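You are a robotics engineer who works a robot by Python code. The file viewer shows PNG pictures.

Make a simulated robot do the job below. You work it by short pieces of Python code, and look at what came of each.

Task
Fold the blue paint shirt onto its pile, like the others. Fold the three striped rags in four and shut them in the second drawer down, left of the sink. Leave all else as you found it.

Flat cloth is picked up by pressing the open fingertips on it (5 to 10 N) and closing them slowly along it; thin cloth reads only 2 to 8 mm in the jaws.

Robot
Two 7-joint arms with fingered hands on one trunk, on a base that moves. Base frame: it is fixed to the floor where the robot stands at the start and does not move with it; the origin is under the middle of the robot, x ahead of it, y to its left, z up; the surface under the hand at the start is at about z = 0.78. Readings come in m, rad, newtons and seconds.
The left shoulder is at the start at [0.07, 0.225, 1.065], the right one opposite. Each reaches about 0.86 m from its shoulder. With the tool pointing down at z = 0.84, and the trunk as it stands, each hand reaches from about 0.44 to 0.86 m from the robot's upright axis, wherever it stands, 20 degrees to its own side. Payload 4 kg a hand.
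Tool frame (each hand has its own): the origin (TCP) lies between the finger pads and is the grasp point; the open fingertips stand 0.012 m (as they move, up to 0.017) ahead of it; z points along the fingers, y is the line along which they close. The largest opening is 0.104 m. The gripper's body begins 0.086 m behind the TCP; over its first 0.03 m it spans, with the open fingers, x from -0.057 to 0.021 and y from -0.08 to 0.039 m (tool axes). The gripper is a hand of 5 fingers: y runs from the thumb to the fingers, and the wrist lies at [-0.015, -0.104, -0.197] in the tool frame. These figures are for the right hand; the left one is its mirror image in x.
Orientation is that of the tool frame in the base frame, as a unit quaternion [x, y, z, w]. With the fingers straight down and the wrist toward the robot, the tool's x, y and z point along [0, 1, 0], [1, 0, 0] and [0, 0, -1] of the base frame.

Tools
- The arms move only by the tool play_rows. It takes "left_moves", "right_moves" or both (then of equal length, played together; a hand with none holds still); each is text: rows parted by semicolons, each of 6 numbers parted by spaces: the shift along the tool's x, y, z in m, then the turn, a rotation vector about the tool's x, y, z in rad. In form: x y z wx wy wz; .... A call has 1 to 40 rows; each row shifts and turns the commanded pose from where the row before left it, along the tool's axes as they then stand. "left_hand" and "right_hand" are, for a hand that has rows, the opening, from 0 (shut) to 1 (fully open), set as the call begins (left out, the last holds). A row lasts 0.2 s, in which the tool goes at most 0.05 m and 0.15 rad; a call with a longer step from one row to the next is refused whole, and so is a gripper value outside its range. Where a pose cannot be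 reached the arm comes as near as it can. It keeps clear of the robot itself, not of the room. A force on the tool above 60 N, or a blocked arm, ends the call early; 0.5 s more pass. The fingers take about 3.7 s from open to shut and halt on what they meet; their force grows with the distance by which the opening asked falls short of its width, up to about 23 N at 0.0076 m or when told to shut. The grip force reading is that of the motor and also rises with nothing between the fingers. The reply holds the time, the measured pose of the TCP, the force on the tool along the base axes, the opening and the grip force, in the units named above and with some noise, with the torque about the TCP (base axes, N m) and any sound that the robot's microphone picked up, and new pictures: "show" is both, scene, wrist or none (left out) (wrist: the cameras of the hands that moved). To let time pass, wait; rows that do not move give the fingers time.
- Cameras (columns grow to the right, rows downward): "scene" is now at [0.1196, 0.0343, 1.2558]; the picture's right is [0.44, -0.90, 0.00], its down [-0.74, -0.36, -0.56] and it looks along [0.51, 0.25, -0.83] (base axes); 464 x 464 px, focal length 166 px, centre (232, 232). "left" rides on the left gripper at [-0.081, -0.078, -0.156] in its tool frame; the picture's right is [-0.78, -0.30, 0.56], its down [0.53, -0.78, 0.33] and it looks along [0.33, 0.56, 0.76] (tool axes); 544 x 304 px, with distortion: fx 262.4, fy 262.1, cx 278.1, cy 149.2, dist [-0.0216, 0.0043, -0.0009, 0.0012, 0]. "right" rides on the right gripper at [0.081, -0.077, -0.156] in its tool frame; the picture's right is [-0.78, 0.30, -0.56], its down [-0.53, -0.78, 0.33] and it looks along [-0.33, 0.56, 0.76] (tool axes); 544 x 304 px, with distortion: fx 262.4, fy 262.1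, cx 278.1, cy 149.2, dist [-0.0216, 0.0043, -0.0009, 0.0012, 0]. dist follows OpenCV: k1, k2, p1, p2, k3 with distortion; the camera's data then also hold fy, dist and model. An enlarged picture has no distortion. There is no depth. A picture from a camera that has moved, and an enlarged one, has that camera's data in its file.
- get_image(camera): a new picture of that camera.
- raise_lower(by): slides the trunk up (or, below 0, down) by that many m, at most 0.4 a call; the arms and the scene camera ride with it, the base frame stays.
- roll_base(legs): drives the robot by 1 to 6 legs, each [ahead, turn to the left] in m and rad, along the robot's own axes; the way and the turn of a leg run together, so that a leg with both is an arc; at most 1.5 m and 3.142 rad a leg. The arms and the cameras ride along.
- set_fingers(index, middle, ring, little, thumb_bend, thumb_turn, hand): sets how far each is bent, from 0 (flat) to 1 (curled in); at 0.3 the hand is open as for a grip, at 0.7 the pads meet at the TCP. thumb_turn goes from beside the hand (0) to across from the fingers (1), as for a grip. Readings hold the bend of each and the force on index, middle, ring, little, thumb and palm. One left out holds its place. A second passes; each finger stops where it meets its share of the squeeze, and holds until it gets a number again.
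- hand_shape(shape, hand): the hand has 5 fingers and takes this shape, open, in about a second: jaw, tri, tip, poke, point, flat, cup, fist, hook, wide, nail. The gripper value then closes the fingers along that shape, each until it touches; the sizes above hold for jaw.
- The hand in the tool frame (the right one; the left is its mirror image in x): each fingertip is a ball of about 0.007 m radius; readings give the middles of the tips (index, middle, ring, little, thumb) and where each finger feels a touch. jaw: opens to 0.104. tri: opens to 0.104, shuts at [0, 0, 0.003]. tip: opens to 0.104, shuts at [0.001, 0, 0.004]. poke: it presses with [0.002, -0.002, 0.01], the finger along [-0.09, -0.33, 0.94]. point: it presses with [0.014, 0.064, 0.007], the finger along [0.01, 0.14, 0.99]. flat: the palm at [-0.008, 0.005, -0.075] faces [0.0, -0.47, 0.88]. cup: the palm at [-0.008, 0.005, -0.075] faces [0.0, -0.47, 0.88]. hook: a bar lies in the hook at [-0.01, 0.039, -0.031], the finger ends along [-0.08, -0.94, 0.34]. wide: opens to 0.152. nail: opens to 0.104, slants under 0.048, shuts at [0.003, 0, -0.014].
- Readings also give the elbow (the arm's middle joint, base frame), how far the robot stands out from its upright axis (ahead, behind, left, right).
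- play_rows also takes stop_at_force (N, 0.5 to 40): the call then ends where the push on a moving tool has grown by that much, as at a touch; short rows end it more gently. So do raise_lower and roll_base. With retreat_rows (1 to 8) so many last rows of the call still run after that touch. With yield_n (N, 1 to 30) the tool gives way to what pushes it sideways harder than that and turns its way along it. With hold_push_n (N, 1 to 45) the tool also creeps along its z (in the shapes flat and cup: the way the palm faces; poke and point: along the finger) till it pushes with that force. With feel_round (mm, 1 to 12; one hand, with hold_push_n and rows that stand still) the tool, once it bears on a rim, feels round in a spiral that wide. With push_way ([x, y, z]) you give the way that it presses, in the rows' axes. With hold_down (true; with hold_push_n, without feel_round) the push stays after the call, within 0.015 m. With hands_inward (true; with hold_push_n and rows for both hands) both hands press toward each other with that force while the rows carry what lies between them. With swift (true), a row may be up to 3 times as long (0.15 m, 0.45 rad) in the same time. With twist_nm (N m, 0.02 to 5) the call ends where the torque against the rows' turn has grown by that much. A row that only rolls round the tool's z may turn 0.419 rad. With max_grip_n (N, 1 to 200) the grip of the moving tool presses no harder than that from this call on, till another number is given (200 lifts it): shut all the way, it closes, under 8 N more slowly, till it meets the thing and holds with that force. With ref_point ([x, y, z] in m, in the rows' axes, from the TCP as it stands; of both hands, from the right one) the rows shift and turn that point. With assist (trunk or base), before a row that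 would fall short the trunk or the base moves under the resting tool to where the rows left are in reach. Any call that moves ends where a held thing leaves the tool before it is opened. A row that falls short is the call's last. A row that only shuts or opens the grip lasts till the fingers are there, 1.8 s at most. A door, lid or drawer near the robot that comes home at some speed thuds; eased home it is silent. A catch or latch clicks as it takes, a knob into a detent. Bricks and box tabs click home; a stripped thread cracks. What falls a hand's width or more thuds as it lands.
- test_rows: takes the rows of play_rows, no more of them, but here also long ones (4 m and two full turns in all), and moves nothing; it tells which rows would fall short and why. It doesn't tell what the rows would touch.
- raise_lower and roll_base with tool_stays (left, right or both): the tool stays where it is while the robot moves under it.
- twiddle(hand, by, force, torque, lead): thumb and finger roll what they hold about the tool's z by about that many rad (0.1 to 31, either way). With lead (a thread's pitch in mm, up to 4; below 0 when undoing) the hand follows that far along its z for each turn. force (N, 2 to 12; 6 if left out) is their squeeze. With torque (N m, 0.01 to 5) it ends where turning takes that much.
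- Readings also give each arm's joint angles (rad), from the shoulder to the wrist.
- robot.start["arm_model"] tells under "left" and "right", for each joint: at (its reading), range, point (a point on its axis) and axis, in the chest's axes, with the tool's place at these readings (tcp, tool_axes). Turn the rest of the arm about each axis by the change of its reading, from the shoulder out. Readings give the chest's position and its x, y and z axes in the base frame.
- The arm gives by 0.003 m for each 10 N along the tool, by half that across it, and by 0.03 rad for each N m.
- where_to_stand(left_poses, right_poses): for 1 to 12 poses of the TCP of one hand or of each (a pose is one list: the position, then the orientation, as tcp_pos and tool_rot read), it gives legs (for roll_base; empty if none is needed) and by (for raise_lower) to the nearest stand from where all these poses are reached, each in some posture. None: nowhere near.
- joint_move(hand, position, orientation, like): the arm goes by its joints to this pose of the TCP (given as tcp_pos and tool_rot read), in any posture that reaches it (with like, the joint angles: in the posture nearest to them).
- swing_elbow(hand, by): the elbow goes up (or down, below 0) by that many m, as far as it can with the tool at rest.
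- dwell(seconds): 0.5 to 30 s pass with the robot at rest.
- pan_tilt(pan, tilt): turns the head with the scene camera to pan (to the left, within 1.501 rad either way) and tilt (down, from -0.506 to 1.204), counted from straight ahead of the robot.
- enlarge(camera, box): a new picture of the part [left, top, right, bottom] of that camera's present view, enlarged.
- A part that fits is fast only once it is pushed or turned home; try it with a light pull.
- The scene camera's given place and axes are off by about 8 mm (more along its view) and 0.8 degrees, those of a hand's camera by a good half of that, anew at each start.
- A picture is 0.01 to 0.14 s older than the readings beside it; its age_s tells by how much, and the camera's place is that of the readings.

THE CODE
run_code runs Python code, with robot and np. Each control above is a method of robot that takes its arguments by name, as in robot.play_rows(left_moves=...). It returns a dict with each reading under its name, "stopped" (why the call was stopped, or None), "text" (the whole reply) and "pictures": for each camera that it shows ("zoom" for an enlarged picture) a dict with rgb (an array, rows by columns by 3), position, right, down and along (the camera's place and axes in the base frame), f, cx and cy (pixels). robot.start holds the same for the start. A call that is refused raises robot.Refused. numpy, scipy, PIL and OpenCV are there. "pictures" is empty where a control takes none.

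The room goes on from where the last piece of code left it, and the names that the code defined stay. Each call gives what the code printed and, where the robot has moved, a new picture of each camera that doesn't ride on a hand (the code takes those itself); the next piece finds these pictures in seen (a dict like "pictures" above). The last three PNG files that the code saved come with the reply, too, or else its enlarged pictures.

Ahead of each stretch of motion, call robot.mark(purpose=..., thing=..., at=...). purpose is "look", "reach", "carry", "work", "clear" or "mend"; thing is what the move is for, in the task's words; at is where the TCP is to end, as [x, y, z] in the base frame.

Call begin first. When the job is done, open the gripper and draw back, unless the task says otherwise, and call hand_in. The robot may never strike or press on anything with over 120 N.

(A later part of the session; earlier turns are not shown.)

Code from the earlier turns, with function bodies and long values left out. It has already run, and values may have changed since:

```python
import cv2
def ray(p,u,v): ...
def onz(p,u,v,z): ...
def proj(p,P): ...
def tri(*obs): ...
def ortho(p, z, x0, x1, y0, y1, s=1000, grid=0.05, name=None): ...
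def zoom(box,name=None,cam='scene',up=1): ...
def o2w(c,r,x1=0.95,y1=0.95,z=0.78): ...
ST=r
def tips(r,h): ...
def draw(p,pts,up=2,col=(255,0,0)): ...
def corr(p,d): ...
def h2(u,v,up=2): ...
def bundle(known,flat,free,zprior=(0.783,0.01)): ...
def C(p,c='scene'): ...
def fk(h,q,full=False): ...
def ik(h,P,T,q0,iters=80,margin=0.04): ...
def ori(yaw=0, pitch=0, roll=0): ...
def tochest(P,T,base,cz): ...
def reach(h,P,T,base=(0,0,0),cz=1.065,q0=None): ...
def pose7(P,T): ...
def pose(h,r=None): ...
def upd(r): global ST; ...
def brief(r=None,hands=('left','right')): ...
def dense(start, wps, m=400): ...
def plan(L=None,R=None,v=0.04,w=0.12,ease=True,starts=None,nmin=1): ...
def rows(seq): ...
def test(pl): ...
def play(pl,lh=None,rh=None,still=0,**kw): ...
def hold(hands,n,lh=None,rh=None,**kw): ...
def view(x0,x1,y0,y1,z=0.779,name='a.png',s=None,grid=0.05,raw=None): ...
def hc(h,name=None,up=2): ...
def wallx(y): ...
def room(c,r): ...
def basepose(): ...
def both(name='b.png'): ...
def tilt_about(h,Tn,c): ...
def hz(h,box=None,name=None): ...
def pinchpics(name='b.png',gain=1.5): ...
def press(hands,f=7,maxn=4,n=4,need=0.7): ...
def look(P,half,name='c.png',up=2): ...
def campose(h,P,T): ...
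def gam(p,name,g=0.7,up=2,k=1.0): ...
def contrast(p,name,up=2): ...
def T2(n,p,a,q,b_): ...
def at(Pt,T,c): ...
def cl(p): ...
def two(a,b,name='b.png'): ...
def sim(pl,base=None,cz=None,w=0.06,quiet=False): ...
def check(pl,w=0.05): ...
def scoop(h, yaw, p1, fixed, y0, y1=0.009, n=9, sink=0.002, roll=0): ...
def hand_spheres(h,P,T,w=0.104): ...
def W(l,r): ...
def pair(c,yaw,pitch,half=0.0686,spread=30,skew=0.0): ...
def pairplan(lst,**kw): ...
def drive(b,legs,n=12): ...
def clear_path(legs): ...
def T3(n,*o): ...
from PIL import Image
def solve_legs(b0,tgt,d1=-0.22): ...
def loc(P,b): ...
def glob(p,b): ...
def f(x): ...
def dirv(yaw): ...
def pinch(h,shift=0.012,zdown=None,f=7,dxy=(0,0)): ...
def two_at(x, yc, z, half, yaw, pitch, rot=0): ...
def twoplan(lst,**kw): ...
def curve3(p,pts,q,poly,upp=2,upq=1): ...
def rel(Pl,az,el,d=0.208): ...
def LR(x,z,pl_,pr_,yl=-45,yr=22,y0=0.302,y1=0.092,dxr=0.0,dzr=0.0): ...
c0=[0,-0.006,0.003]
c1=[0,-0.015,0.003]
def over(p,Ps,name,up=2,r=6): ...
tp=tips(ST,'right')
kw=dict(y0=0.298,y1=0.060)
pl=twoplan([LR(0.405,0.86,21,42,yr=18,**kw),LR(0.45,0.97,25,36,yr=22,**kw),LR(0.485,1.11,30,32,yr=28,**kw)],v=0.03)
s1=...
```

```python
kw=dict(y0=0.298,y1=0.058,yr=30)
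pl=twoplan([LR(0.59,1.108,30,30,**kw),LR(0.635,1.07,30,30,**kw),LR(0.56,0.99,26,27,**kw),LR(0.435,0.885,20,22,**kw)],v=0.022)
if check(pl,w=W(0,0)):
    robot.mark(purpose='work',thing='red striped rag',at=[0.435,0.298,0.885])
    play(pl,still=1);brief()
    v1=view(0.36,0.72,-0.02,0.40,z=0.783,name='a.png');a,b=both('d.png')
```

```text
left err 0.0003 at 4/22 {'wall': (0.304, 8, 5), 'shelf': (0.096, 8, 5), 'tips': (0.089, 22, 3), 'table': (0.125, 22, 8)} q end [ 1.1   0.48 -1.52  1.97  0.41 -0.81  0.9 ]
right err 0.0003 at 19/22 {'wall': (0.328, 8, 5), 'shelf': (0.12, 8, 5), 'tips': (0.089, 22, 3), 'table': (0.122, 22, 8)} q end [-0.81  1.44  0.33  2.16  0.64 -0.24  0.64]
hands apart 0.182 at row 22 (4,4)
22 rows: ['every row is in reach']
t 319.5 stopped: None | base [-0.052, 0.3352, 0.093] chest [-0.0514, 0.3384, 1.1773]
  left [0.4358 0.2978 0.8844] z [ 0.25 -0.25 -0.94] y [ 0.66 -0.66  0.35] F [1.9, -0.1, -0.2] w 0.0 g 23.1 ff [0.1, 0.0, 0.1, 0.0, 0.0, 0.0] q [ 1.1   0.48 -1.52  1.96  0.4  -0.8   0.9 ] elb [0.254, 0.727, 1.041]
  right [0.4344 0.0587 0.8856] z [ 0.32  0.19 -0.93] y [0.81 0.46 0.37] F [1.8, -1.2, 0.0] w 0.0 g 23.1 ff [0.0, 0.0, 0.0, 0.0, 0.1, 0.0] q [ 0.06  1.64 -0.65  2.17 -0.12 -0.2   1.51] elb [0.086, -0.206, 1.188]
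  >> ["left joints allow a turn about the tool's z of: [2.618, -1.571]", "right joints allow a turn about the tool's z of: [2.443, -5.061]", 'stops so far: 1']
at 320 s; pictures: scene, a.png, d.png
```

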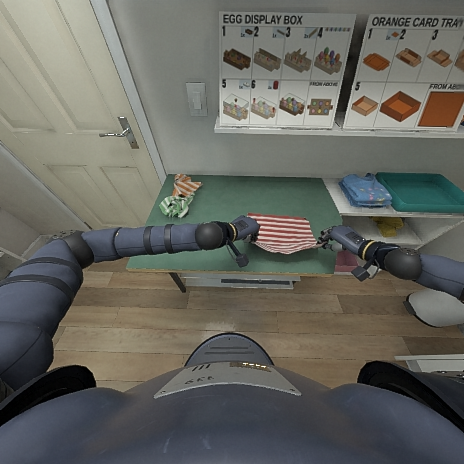

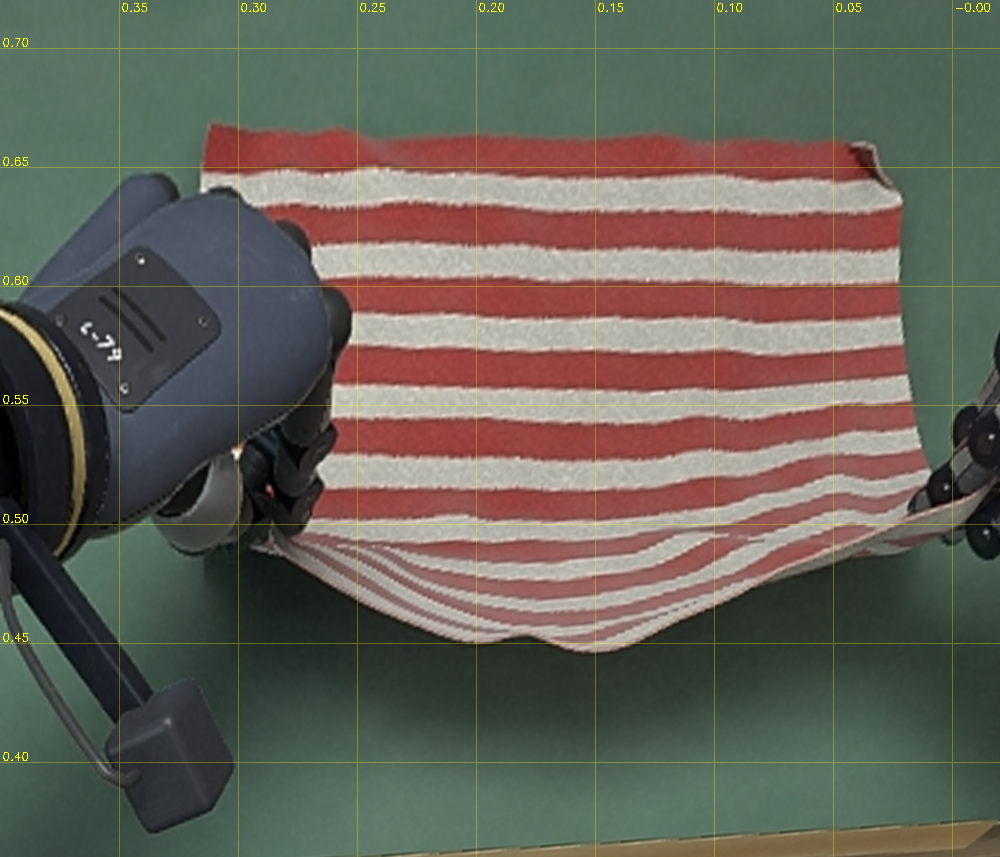

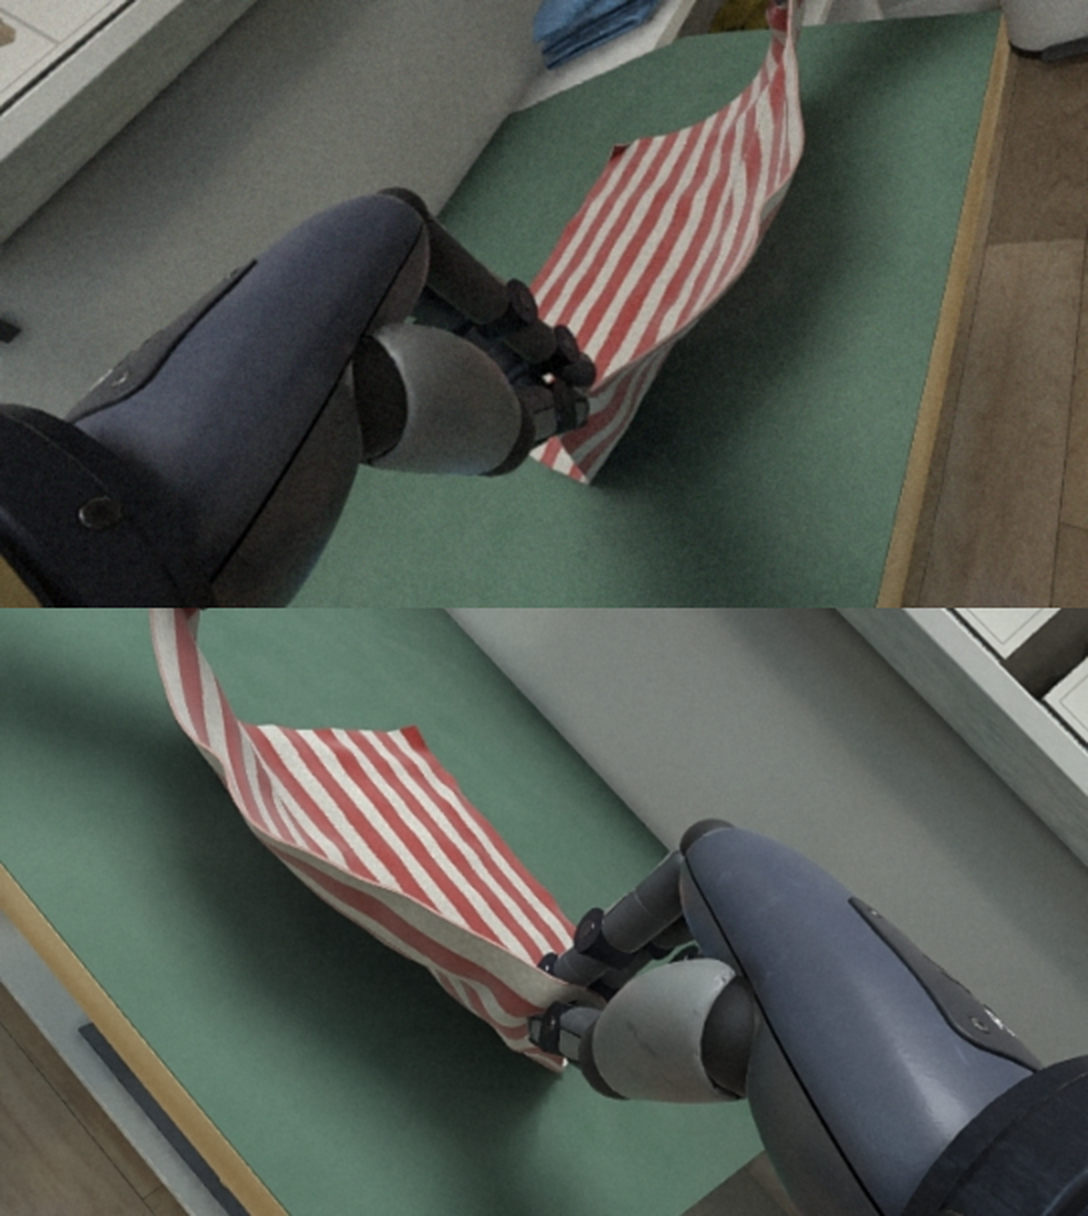

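```python
def LR2(x,z,pl_,pr_,yl=-45,yr=30,y0=0.298,y1=0.05,dx=0.0035):
    return (np.array([x+dx,y0,z]),ori(yl,pl_)),(np.array([x-dx,y1,z]),ori(yr,pr_))
pl=twoplan([LR2(0.48,0.90,17,16,y1=0.054,dx=0.001),LR2(0.54,0.90,12,8,y1=0.052),LR2(0.605,0.862,8,0,y1=0.05),LR2(0.642,0.815,4,-8,y1=0.049)],v=0.02,w=0.08)
if check(pl,w=W(0,0)):
    robot.mark(purpose='work',thing='red striped rag',at=[0.6455,0.298,0.815])
    play(pl,still=1);brief()
    v1=view(0.44,0.74,-0.02,0.36,z=0.786,name='a.png');a,b=pinchpics('d.png',1.3)
```

```text
left err 0.0003 at 14/14 {'wall': (0.277, 14, 5), 'shelf': (0.174, 10, 7), 'tips': (0.021, 14, 3), 'table': (0.058, 14, 4)} q end [ 1.26 -0.11 -1.53  0.56  1.55 -0.65 -0.32]
right err 0.0608 at 14/14 {'wall': (0.289, 14, 7), 'shelf': (0.184, 14, 11), 'tips': (0.021, 14, 0), 'table': (0.051, 14, 4)} q end [-1.11  2.53  0.24  1.4  -0.2   0.23  2.35]
hands apart 0.157 at row 14 (12,12)
14 rows: ['every row is in reach']
t 323.6 stopped: None | base [-0.052, 0.3352, 0.093] chest [-0.0513, 0.3384, 1.1779]
  left [0.6458 0.2991 0.8145] z [ 0.05 -0.05 -1.  ] y [ 0.71 -0.7   0.07] F [0.9, 0.1, 1.0] w 0.0 g 23.0 ff [0.0, 0.0, 0.1, 0.0, 0.0, 0.1] q [ 1.25 -0.11 -1.5   0.56  1.52 -0.66 -0.32] elb [0.31, 0.544, 1.075]
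  right [0.6379 0.0493 0.8145] z [-0.12 -0.07 -0.99] y [ 0.86  0.5  -0.14] F [-0.3, -0.2, 2.3] w 0.0 g 22.9 ff [0.1, 0.0, 0.0, 0.1, 0.1, 0.0] q [ 0.9   0.68 -0.73  1.04  1.11 -1.13 -0.34] elb [0.274, -0.055, 1.025]
  >> ["left joints allow a turn about the tool's z of: [0.0, 0.0]", "right joints allow a turn about the tool's z of: [2.094, -0.524]", 'stops so far: 1']
at 324 s; pictures: scene, a.png, d.png
```

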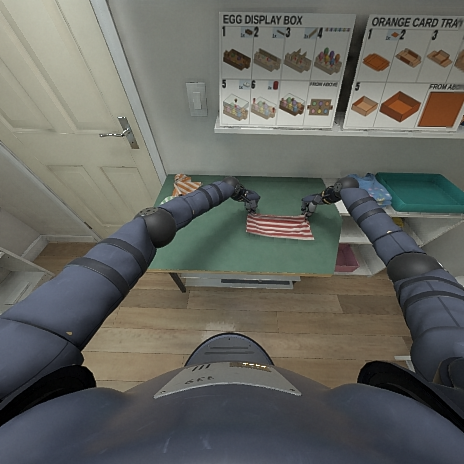

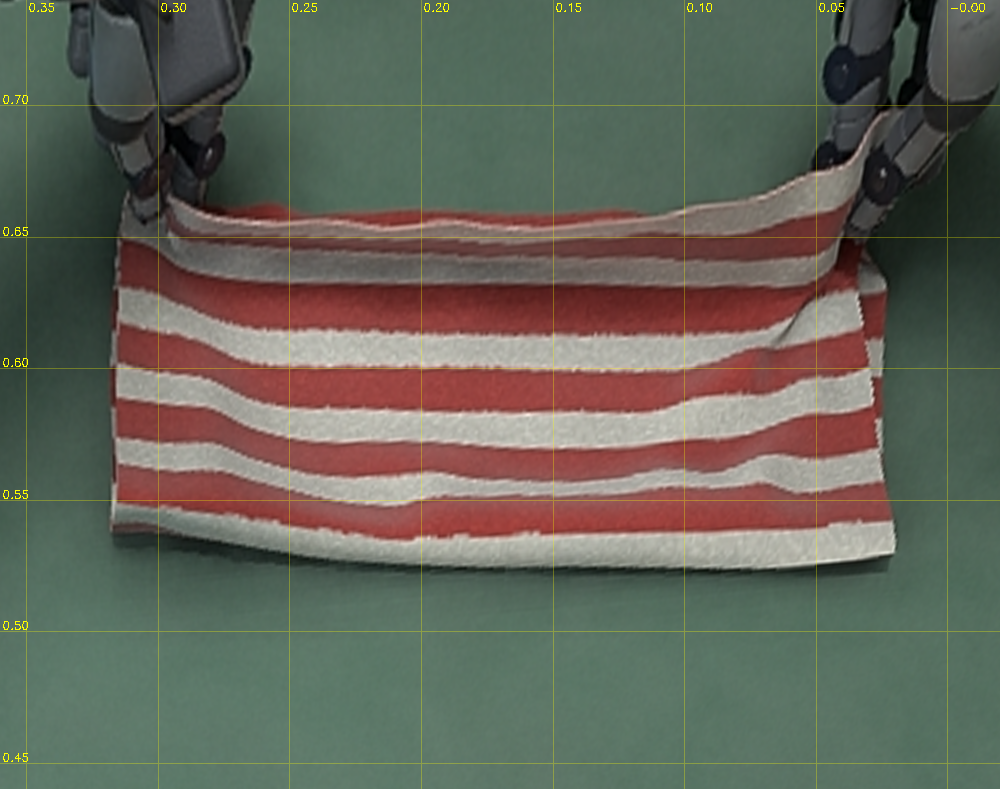

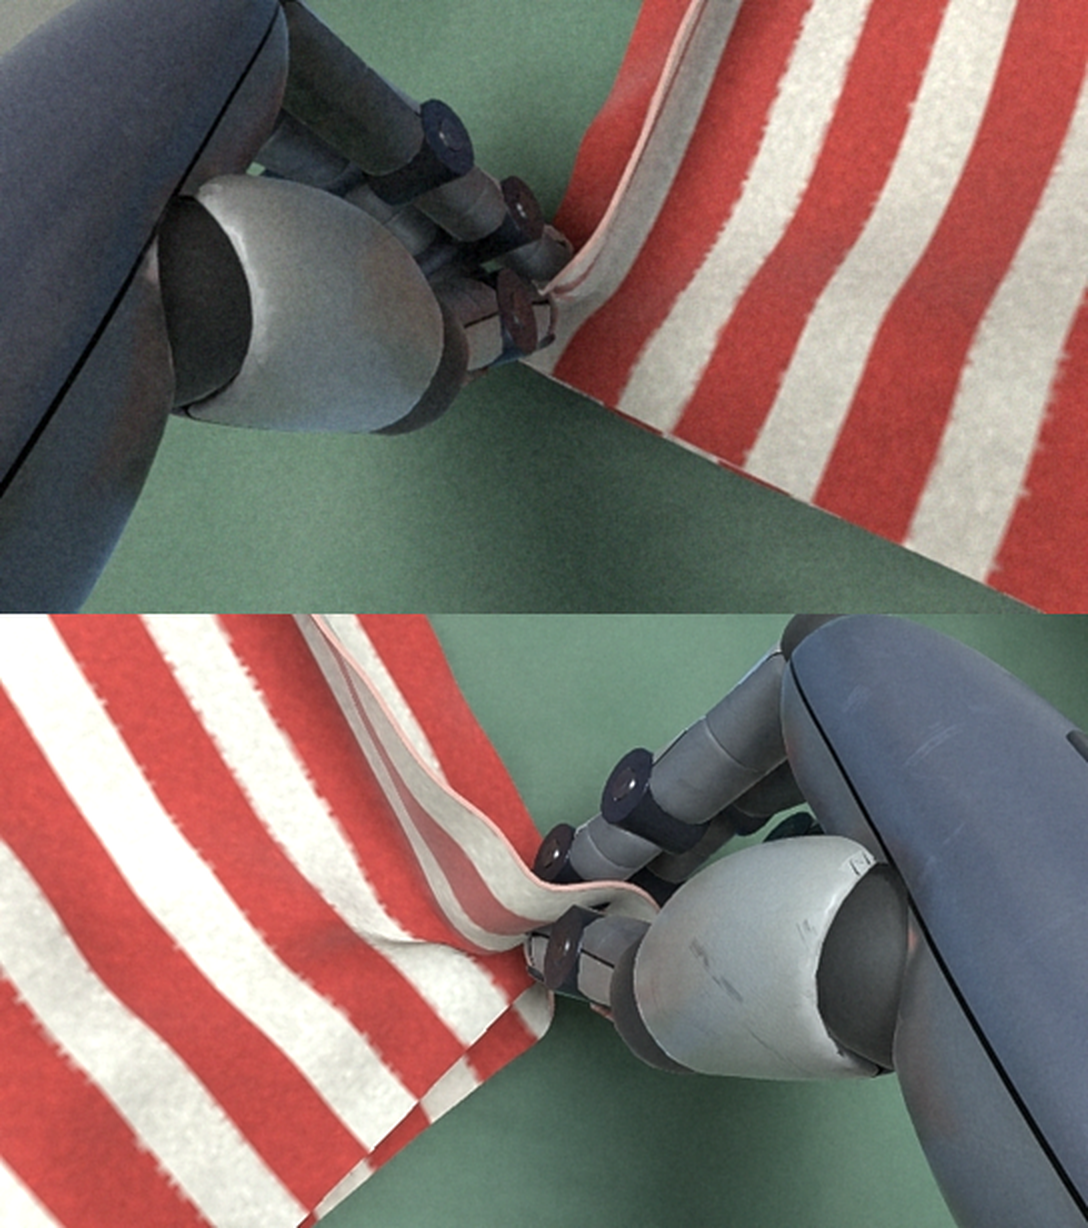

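```python
cA=[0,-0.026,0.003]
robot.mark(purpose='clear',thing='red striped rag',at=[0.66,0.30,0.88])
pl=plan(L=[at([0.640,0.304,0.808],ori(-42,14),cA)],R=[at([0.632,0.046,0.809],ori(28,4),cA)],nmin=6,ease=False)
pl2=plan(L=[at([0.668,0.300,0.803],ori(-40,24),cA),at([0.672,0.303,0.83],ori(-40,26),cA),at([0.63,0.33,0.885],ori(-45,22),cA)],
         R=[at([0.668,0.042,0.803],ori(26,16),cA),at([0.675,0.04,0.83],ori(26,18),cA),at([0.63,0.0,0.885],ori(40,16),cA)],v=0.02,starts={h:s[-1] for h,s in pl.items()})
full={h:pl[h]+pl2[h][1:] for h in pl}
if check(full,w=W(0.036,0.036)):
    play(full,lh=0.35,rh=0.35);brief()
    v1=view(0.46,0.74,-0.02,0.36,z=0.786,name='a.png');a,b=both('d.png')
```

```text
left err 0.0003 at 9/16 {'wall': (0.242, 10, 5), 'shelf': (0.129, 14, 7), 'tips': (0.014, 8, 3), 'table': (0.054, 9, 8)} q end [ 1.28  0.21 -1.49  1.08  1.32 -0.42 -0.02]
right err 0.0002 at 10/16 {'wall': (0.249, 10, 5), 'shelf': (0.138, 14, 7), 'tips': (0.014, 8, 3), 'table': (0.049, 0, 4)} q end [ 0.76  0.84 -0.48  1.15  1.53 -0.98 -0.77]
hands apart 0.154 at row 6 (4,4)
16 rows: ['every row is in reach']
t 327.3 stopped: None | base [-0.052, 0.3352, 0.093] chest [-0.0512, 0.3383, 1.1776]
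  left [0.6463 0.3139 0.8981] z [ 0.26 -0.26 -0.93] y [ 0.66 -0.66  0.37] F [2.2, -1.9, -0.2] w 0.0353 g 0.1 ff [0.0, 0.0, 0.0, 0.1, 0.0, 0.1] q [ 1.29  0.21 -1.52  1.08  1.32 -0.41  0.01] elb [0.306, 0.648, 1.089]
  right [0.6485 0.0153 0.895 ] z [ 0.21  0.18 -0.96] y [0.74 0.62 0.27] F [1.9, 0.2, 2.5] w 0.036 g 0.0 ff [0.1, 0.1, 0.0, 0.0, 0.1, 0.1] q [ 0.75  0.83 -0.46  1.16  1.52 -0.99 -0.77] elb [0.23, -0.1, 1.023]
  >> ["left joints allow a turn about the tool's z of: [0.0, 0.0]", "right joints allow a turn about the tool's z of: [3.142, -0.698]", 'stops so far: 1']
at 327 s; pictures: scene, a.png, d.png
```

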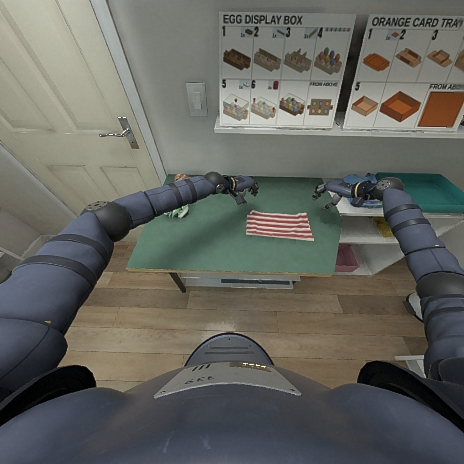

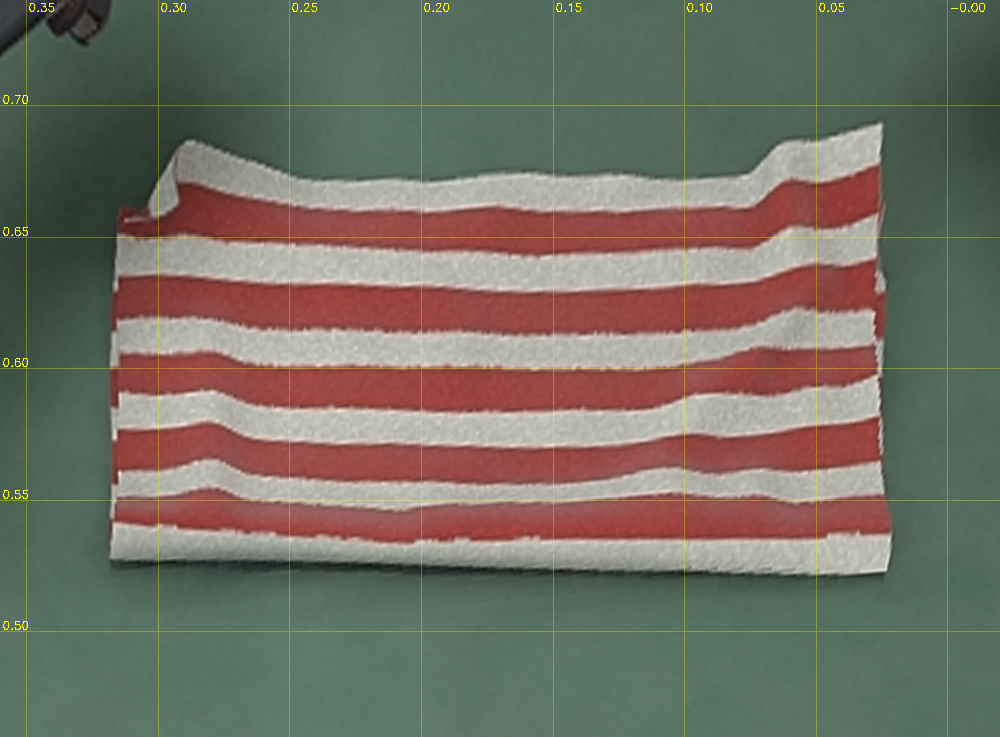

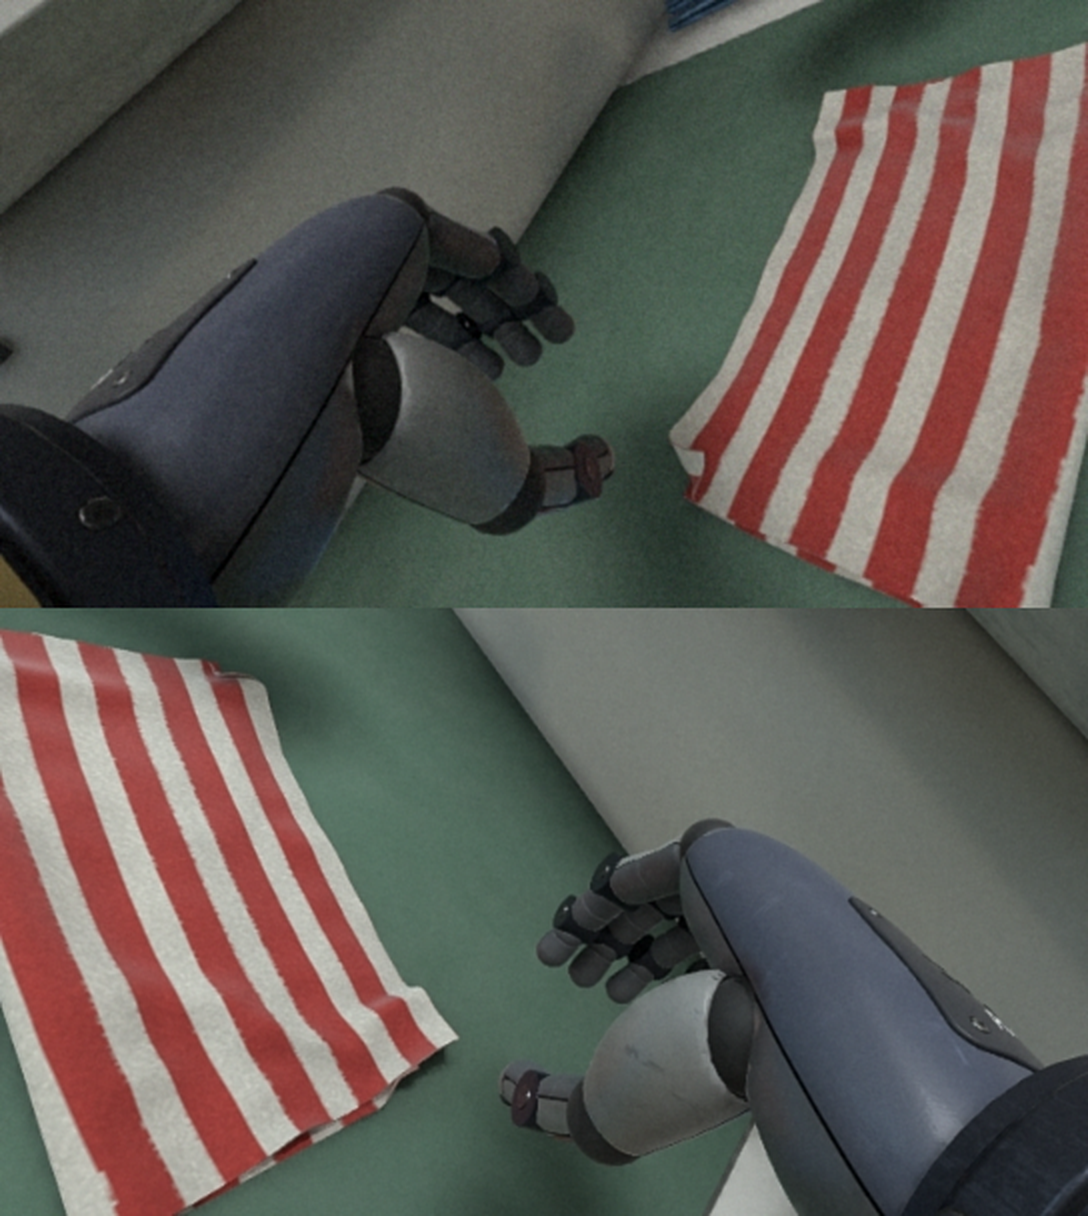

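```python
yE=0.3165;PA=np.array([0.594,yE+0.007-0.031,0])
pl=plan(R=[(np.array([0.61,0.14,0.875]),ori(68,6)),(PA+[0,-0.01,0.845],ori(88,-2)),(PA+[0,0,0.801],ori(90,-3))],
        L=[(np.array([0.60,0.47,0.93]),ori(-42,20)),(np.array([0.565,0.58,0.935]),ori(-35,18)),(np.array([0.55,0.62,0.93]),ori(-30,18))],v=0.04)
if check(pl,w=W(0.036,0.047)):
    robot.mark(purpose='reach',thing='red striped rag',at=[float(PA[0]),float(PA[1]),0.795])
    play(pl,rh=0.45);brief()
    press(['right'],f=8);brief(hands=('right',))
    print(np.round(tips(ST,'right'),4))
    b=hz('right',[200,110,380,270],'b.png');s1=look([0.60,0.30,0.79],0.09,'c.png')
```

```text
left err 0.0003 at 4/11 {'wall': (0.28, 0, 5), 'shelf': (0.131, 1, 7), 'tips': (0.095, 0, 3), 'table': (0.136, 0, 8)} q end [ 1.31  1.04 -1.5   1.69  1.36 -0.47  0.08]
right err 0.0003 at 10/11 {'wall': (0.291, 0, 5), 'shelf': (0.143, 0, 7), 'tips': (0.006, 11, 0), 'table': (0.04, 11, 4)} q end [ 1.02  0.28 -0.87  0.84  1.38 -1.31 -1.18]
hands apart 0.211 at row 8 (0,4)
11 rows: ['every row is in reach']
t 330.0 stopped: None | base [-0.052, 0.3352, 0.093] chest [-0.0513, 0.3389, 1.1772]
  left [0.5505 0.6201 0.9297] z [ 0.27 -0.16 -0.95] y [ 0.82 -0.48  0.32] F [0.4, -3.1, 0.8] w 0.0353 g 0.1 ff [0.1, 0.0, 0.0, 0.1, 0.0, 0.0] q [ 1.33  1.04 -1.53  1.69  1.38 -0.45  0.06] elb [0.149, 0.86, 1.134]
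  right [0.5945 0.292  0.8011] z [ 0.   -0.05 -1.  ] y [ 0.    1.   -0.05] F [-1.2, -3.2, 1.3] w 0.0446 g 0.1 ff [0.1, 0.1, 0.0, 0.0, 0.0, 0.1] q [ 1.01  0.28 -0.86  0.85  1.37 -1.31 -1.18] elb [0.325, 0.072, 1.018]
  >> ["left joints allow a turn about the tool's z of: [0.0, 0.0]", "right joints allow a turn about the tool's z of: [3.142, -0.349]", 'stops so far: 1']
t 331.1 stopped: None | base [-0.052, 0.3352, 0.093] chest [-0.0522, 0.3386, 1.1773]
  right [0.5941 0.2921 0.7937] z [ 0.01 -0.05 -1.  ] y [ 0.    1.   -0.05] F [2.1, 0.4, 5.7] w 0.0449 g 0.0 ff [2.4, 2.3, 0.0, 0.0, 0.0, 0.0] q [ 1.    0.27 -0.85  0.83  1.37 -1.3  -1.2 ] elb [0.324, 0.074, 1.016]
  >> ["right joints allow a turn about the tool's z of: [3.142, -0.349]", 'stops so far: 1']
[[0.5887 0.3214 0.7887]
 [0.6051 0.3218 0.7879]
 [0.6226 0.3229 0.7919]
 [0.6365 0.3247 0.8045]
 [0.5944 0.2606 0.7913]]
at 331 s; pictures: scene, b.png, c.png
```

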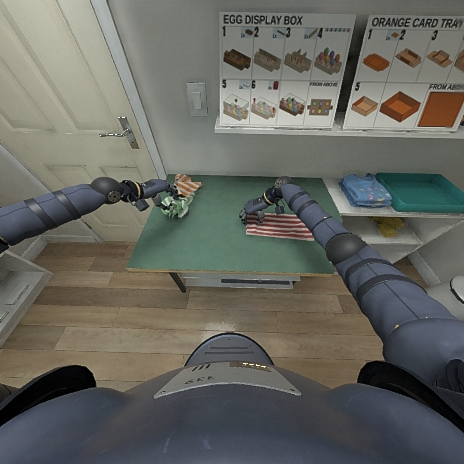

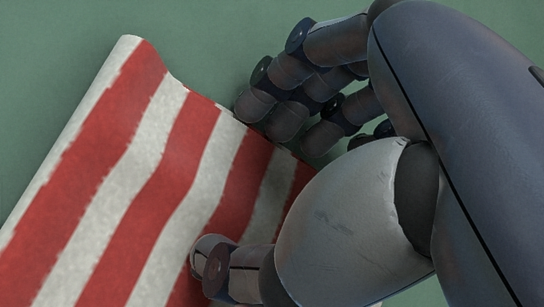

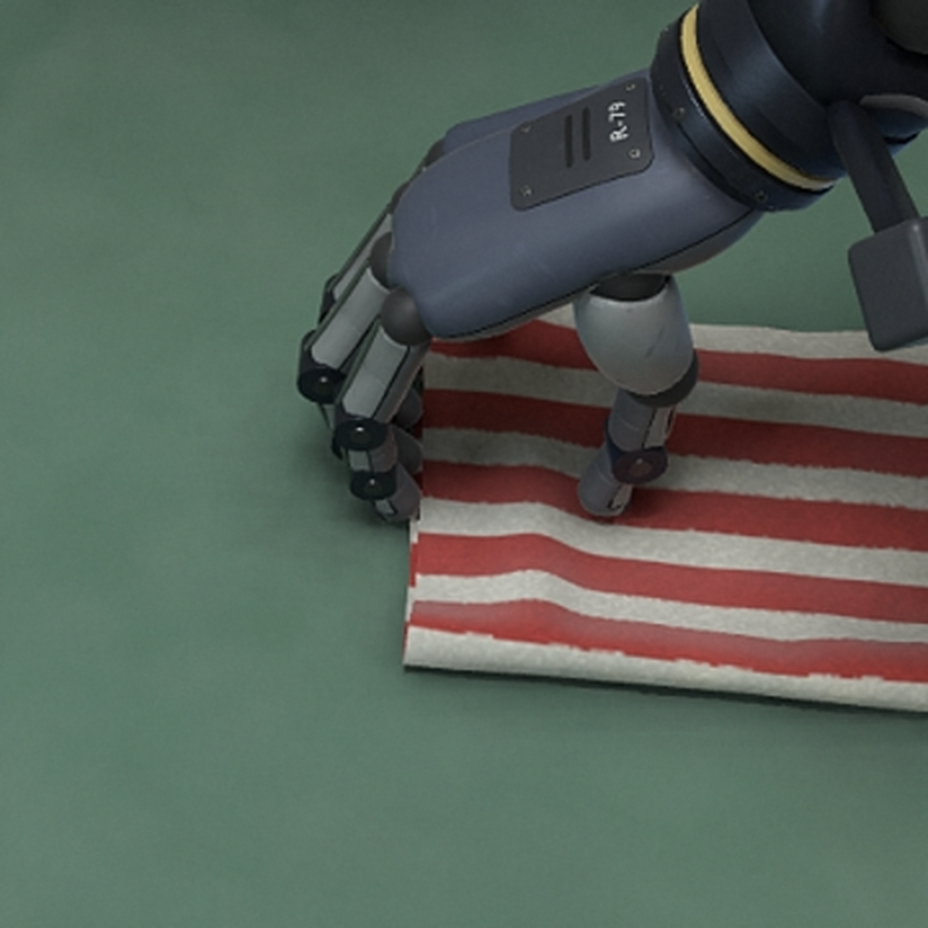

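```python
def close_on(h,shift,n=7,f=8,still=3):
    g={'left':'lh','right':'rh'}[h]
    P,T=pose(h);d=T[:,1].copy();d[2]=0;d/=np.linalg.norm(d)
    play({h:[(P+d*shift*i/n,T) for i in range(n+1)]},still=still,hold_push_n=f,**{g:0});brief(hands=(h,));print(ST[h+'_fingertips'],ST[h+'_bend'])
close_on('right',-0.019)
b=hz('right',[200,110,380,270],'b.png');s1=look([0.60,0.28,0.79],0.09,'c.png')
```

```text
t 333.6 stopped: None | base [-0.052, 0.3352, 0.093] chest [-0.0521, 0.3387, 1.1772]
  right [0.5946 0.2734 0.7945] z [ 0.01 -0.05 -1.  ] y [ 0.    1.   -0.05] F [0.7, 1.0, 7.6] w 0.0 g 22.9 ff [0.0, 0.0, 0.0, 0.1, 0.0, 0.0] q [ 1.    0.3  -0.84  0.85  1.38 -1.31 -1.22] elb [0.321, 0.062, 1.015]
  >> ["right joints allow a turn about the tool's z of: [3.142, -0.349]", 'stops so far: 1']
[[0.0062, 0.0117, 0.0042], [-0.0115, 0.0058, 0.0052], [-0.0276, 0.0014, 0.0002], [-0.0418, 0.0031, -0.0126], [0.0012, -0.0066, 0.0046]] [0.66, 0.7, 0.72, 0.71, 0.7, 1.0]
at 334 s; pictures: scene, b.png, c.png
```

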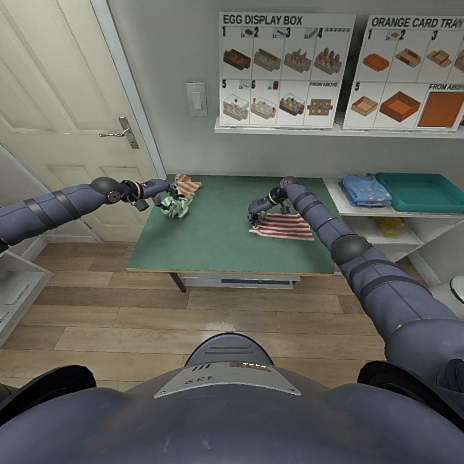

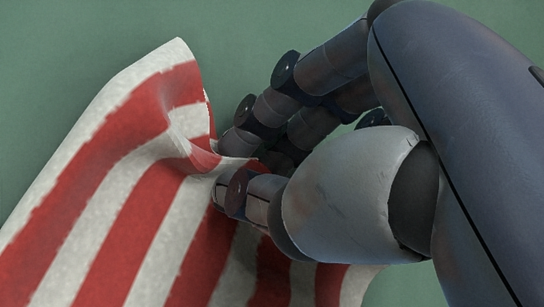

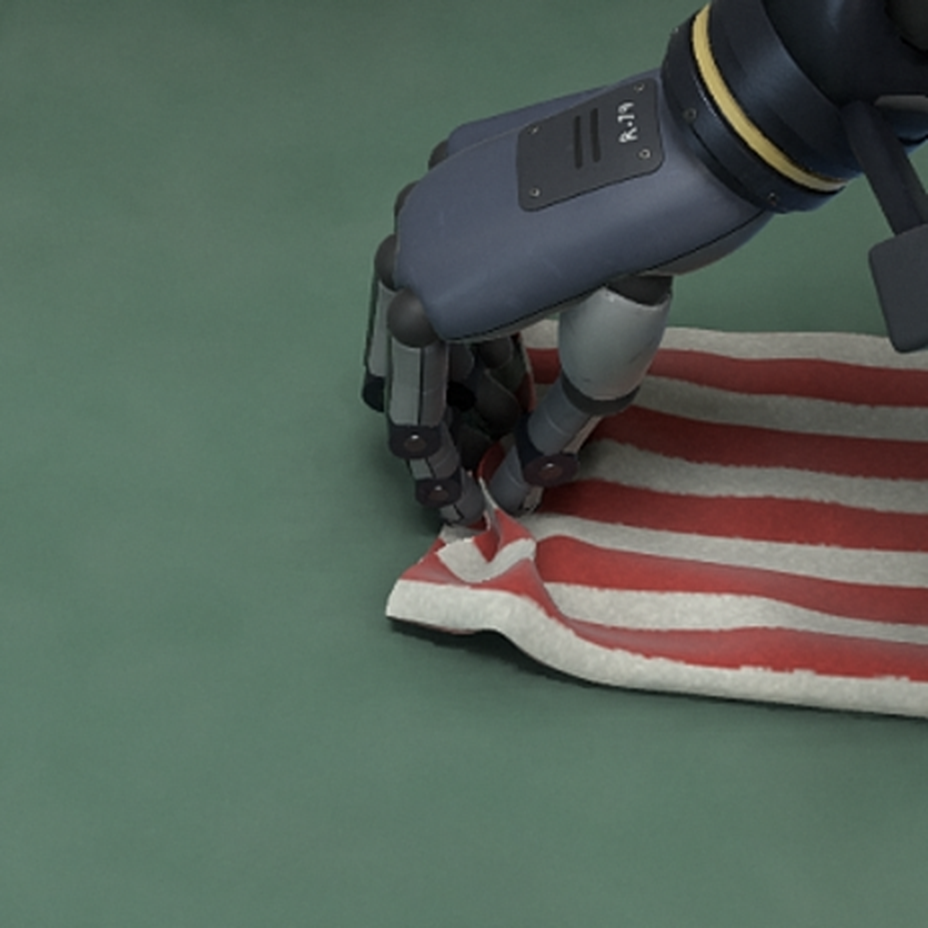

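```python
x_=0.595
pl=plan(R=[(np.array([x_,0.255,0.84]),ori(90,0)),(np.array([x_,0.20,0.882]),ori(90,8)),(np.array([x_,0.16,0.885]),ori(90,12))],v=0.02,w=0.08)
if check(pl,w=W(0.036,0)):
    robot.mark(purpose='work',thing='red striped rag',at=[x_,0.066,0.815])
    play(pl);brief(hands=('right',))
    s1=look([0.60,0.16,0.82],0.13,'c.png');b=hc('right','b.png')
```

```text
right err 0.0003 at 10/10 {'wall': (0.331, 2, 7), 'shelf': (0.14, 6, 11), 'tips': (0.001, 0, 3), 'table': (0.034, 0, 4)} q end [ 0.99  0.55 -0.62  0.91  1.65 -1.53 -1.38]
hands apart 0.275 at row 0 (0,6)
10 rows: ['every row is in reach']
t 336.6 stopped: None | base [-0.052, 0.3352, 0.093] chest [-0.0513, 0.3384, 1.1772]
  right [0.5949 0.1599 0.8828] z [-0.    0.21 -0.98] y [-0.    0.98  0.21] F [0.5, 1.4, 0.0] w 0.0 g 22.9 ff [0.0, 0.0, 0.1, 0.0, 0.0, 0.0] q [ 0.98  0.55 -0.6   0.9   1.63 -1.54 -1.38] elb [0.302, -0.016, 1.031]
  >> ["right joints allow a turn about the tool's z of: [4.014, -0.524]", 'stops so far: 1']
at 337 s; pictures: scene, c.png, b.png
```

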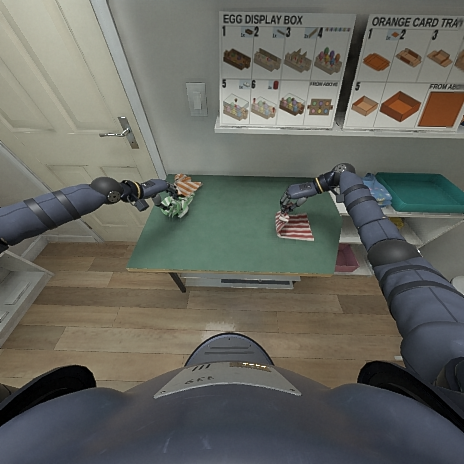

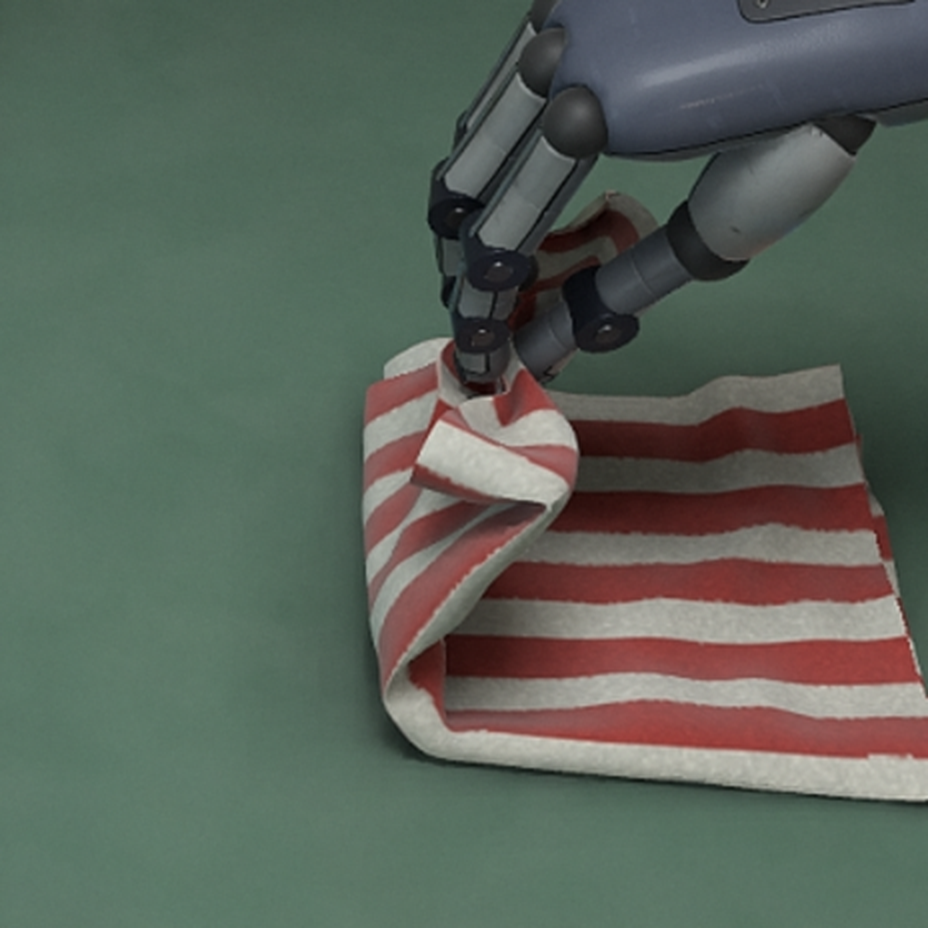

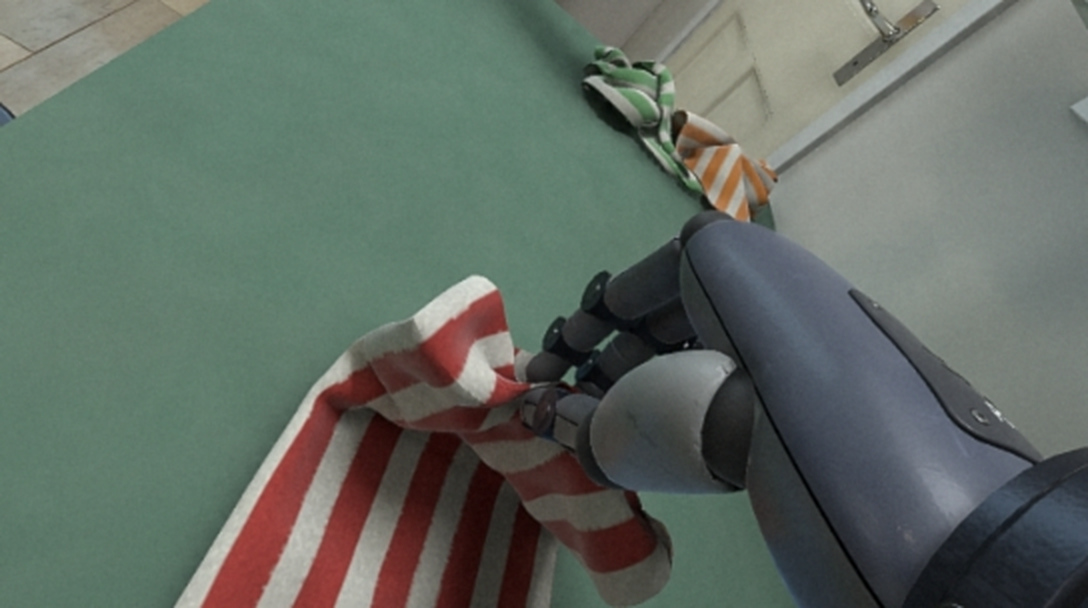

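```python
pl=plan(R=[(np.array([x_,0.11,0.865]),ori(90,19)),(np.array([x_,0.068,0.82]),ori(90,26))],v=0.02,w=0.08)
if check(pl,w=W(0.036,0)):
    play(pl);brief(hands=('right',))
    s1=look([0.60,0.10,0.80],0.11,'c.png');b=hz('right',[160,100,400,304],'b.png');ortho(s1,0.79,0.5,0.72,-0.02,0.22,s=3500,name='a.png',grid=0.02)
```

```text
right err 0.0123 at 8/8 {'wall': (0.337, 0, 7), 'shelf': (0.145, 0, 11), 'tips': (0.023, 8, 3), 'table': (0.052, 8, 8)} q end [ 1.12  0.48 -0.54  0.13  1.74 -1.7  -2.  ]
hands apart 0.392 at row 0 (4,4)
8 rows: ['right hand would fall short: row 7, 8 (row 7: joint 4 at its end (1 is at the shoulder); short by 0.016 m and 0.035 rad; the last pose is in reach with the trunk moved by -0.05 m; with assist the robot looks for a place from which the rows are in reach)']
NOT PLAYED
at 337 s; pictures: scene
```

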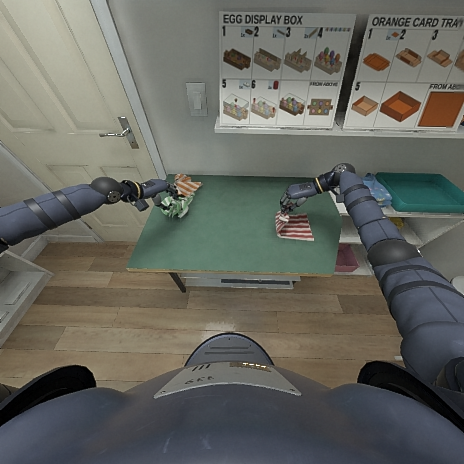

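```python
upd(robot.roll_base(legs=[[0.09,0]],tool_stays='both'));brief()
pl=plan(R=[(np.array([x_,0.11,0.865]),ori(90,19)),(np.array([x_,0.068,0.82]),ori(90,26))],v=0.02,w=0.08)
if check(pl,w=W(0.036,0)):
    play(pl);brief(hands=('right',))
    s1=look([0.60,0.10,0.80],0.11,'c.png');b=hz('right',[160,100,400,304],'b.png');ortho(s1,0.79,0.5,0.72,-0.02,0.22,s=3500,name='a.png',grid=0.02)
```

```text
t 339.0 stopped: None | base [0.0429, 0.3431, 0.1] chest [0.0381, 0.347, 1.178]
  left [0.5502 0.6196 0.9298] z [ 0.27 -0.16 -0.95] y [ 0.82 -0.47  0.31] F [1.0, -0.9, 0.6] w 0.0353 g 0.0 ff [0.0, 0.0, 0.0, 0.1, 0.0, 0.0] q [ 1.23  1.26 -1.48  2.04  1.04 -0.47  0.39] elb [0.172, 0.894, 1.139]
  right [0.5949 0.1596 0.8823] z [-0.    0.21 -0.98] y [-0.    0.98  0.21] F [2.9, -0.3, 0.9] w 0.0 g 23.4 ff [0.0, 0.0, 0.0, 0.0, 0.0, 0.0] q [ 0.7   0.77 -0.53  1.43  1.72 -1.44 -1.18] elb [0.319, -0.077, 1.003]
  >> ['stops so far: 1']
right err 0.0002 at 7/8 {'wall': (0.338, 0, 7), 'shelf': (0.146, 0, 11), 'tips': (0.023, 8, 3), 'table': (0.052, 8, 8)} q end [ 0.61  0.77 -0.4   0.98  1.94 -1.59 -1.67]
hands apart 0.392 at row 0 (4,4)
8 rows: ['every row is in reach']
t 341.1 stopped: None | base [0.0427, 0.3431, 0.1] chest [0.0379, 0.3468, 1.178]
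  right [0.5941 0.068  0.8205] z [ 0.    0.44 -0.9 ] y [0.   0.9  0.44] F [0.7, -1.3, 1.8] w 0.0 g 23.0 ff [0.0, 0.0, 0.1, 0.0, 0.0, 0.1] q [ 0.6   0.76 -0.38  0.98  1.93 -1.6  -1.66] elb [0.302, -0.078, 0.988]
  >> ["right joints allow a turn about the tool's z of: [4.363, -1.396]", 'stops so far: 1']
at 341 s; pictures: scene, c.png, b.png, a.png
```

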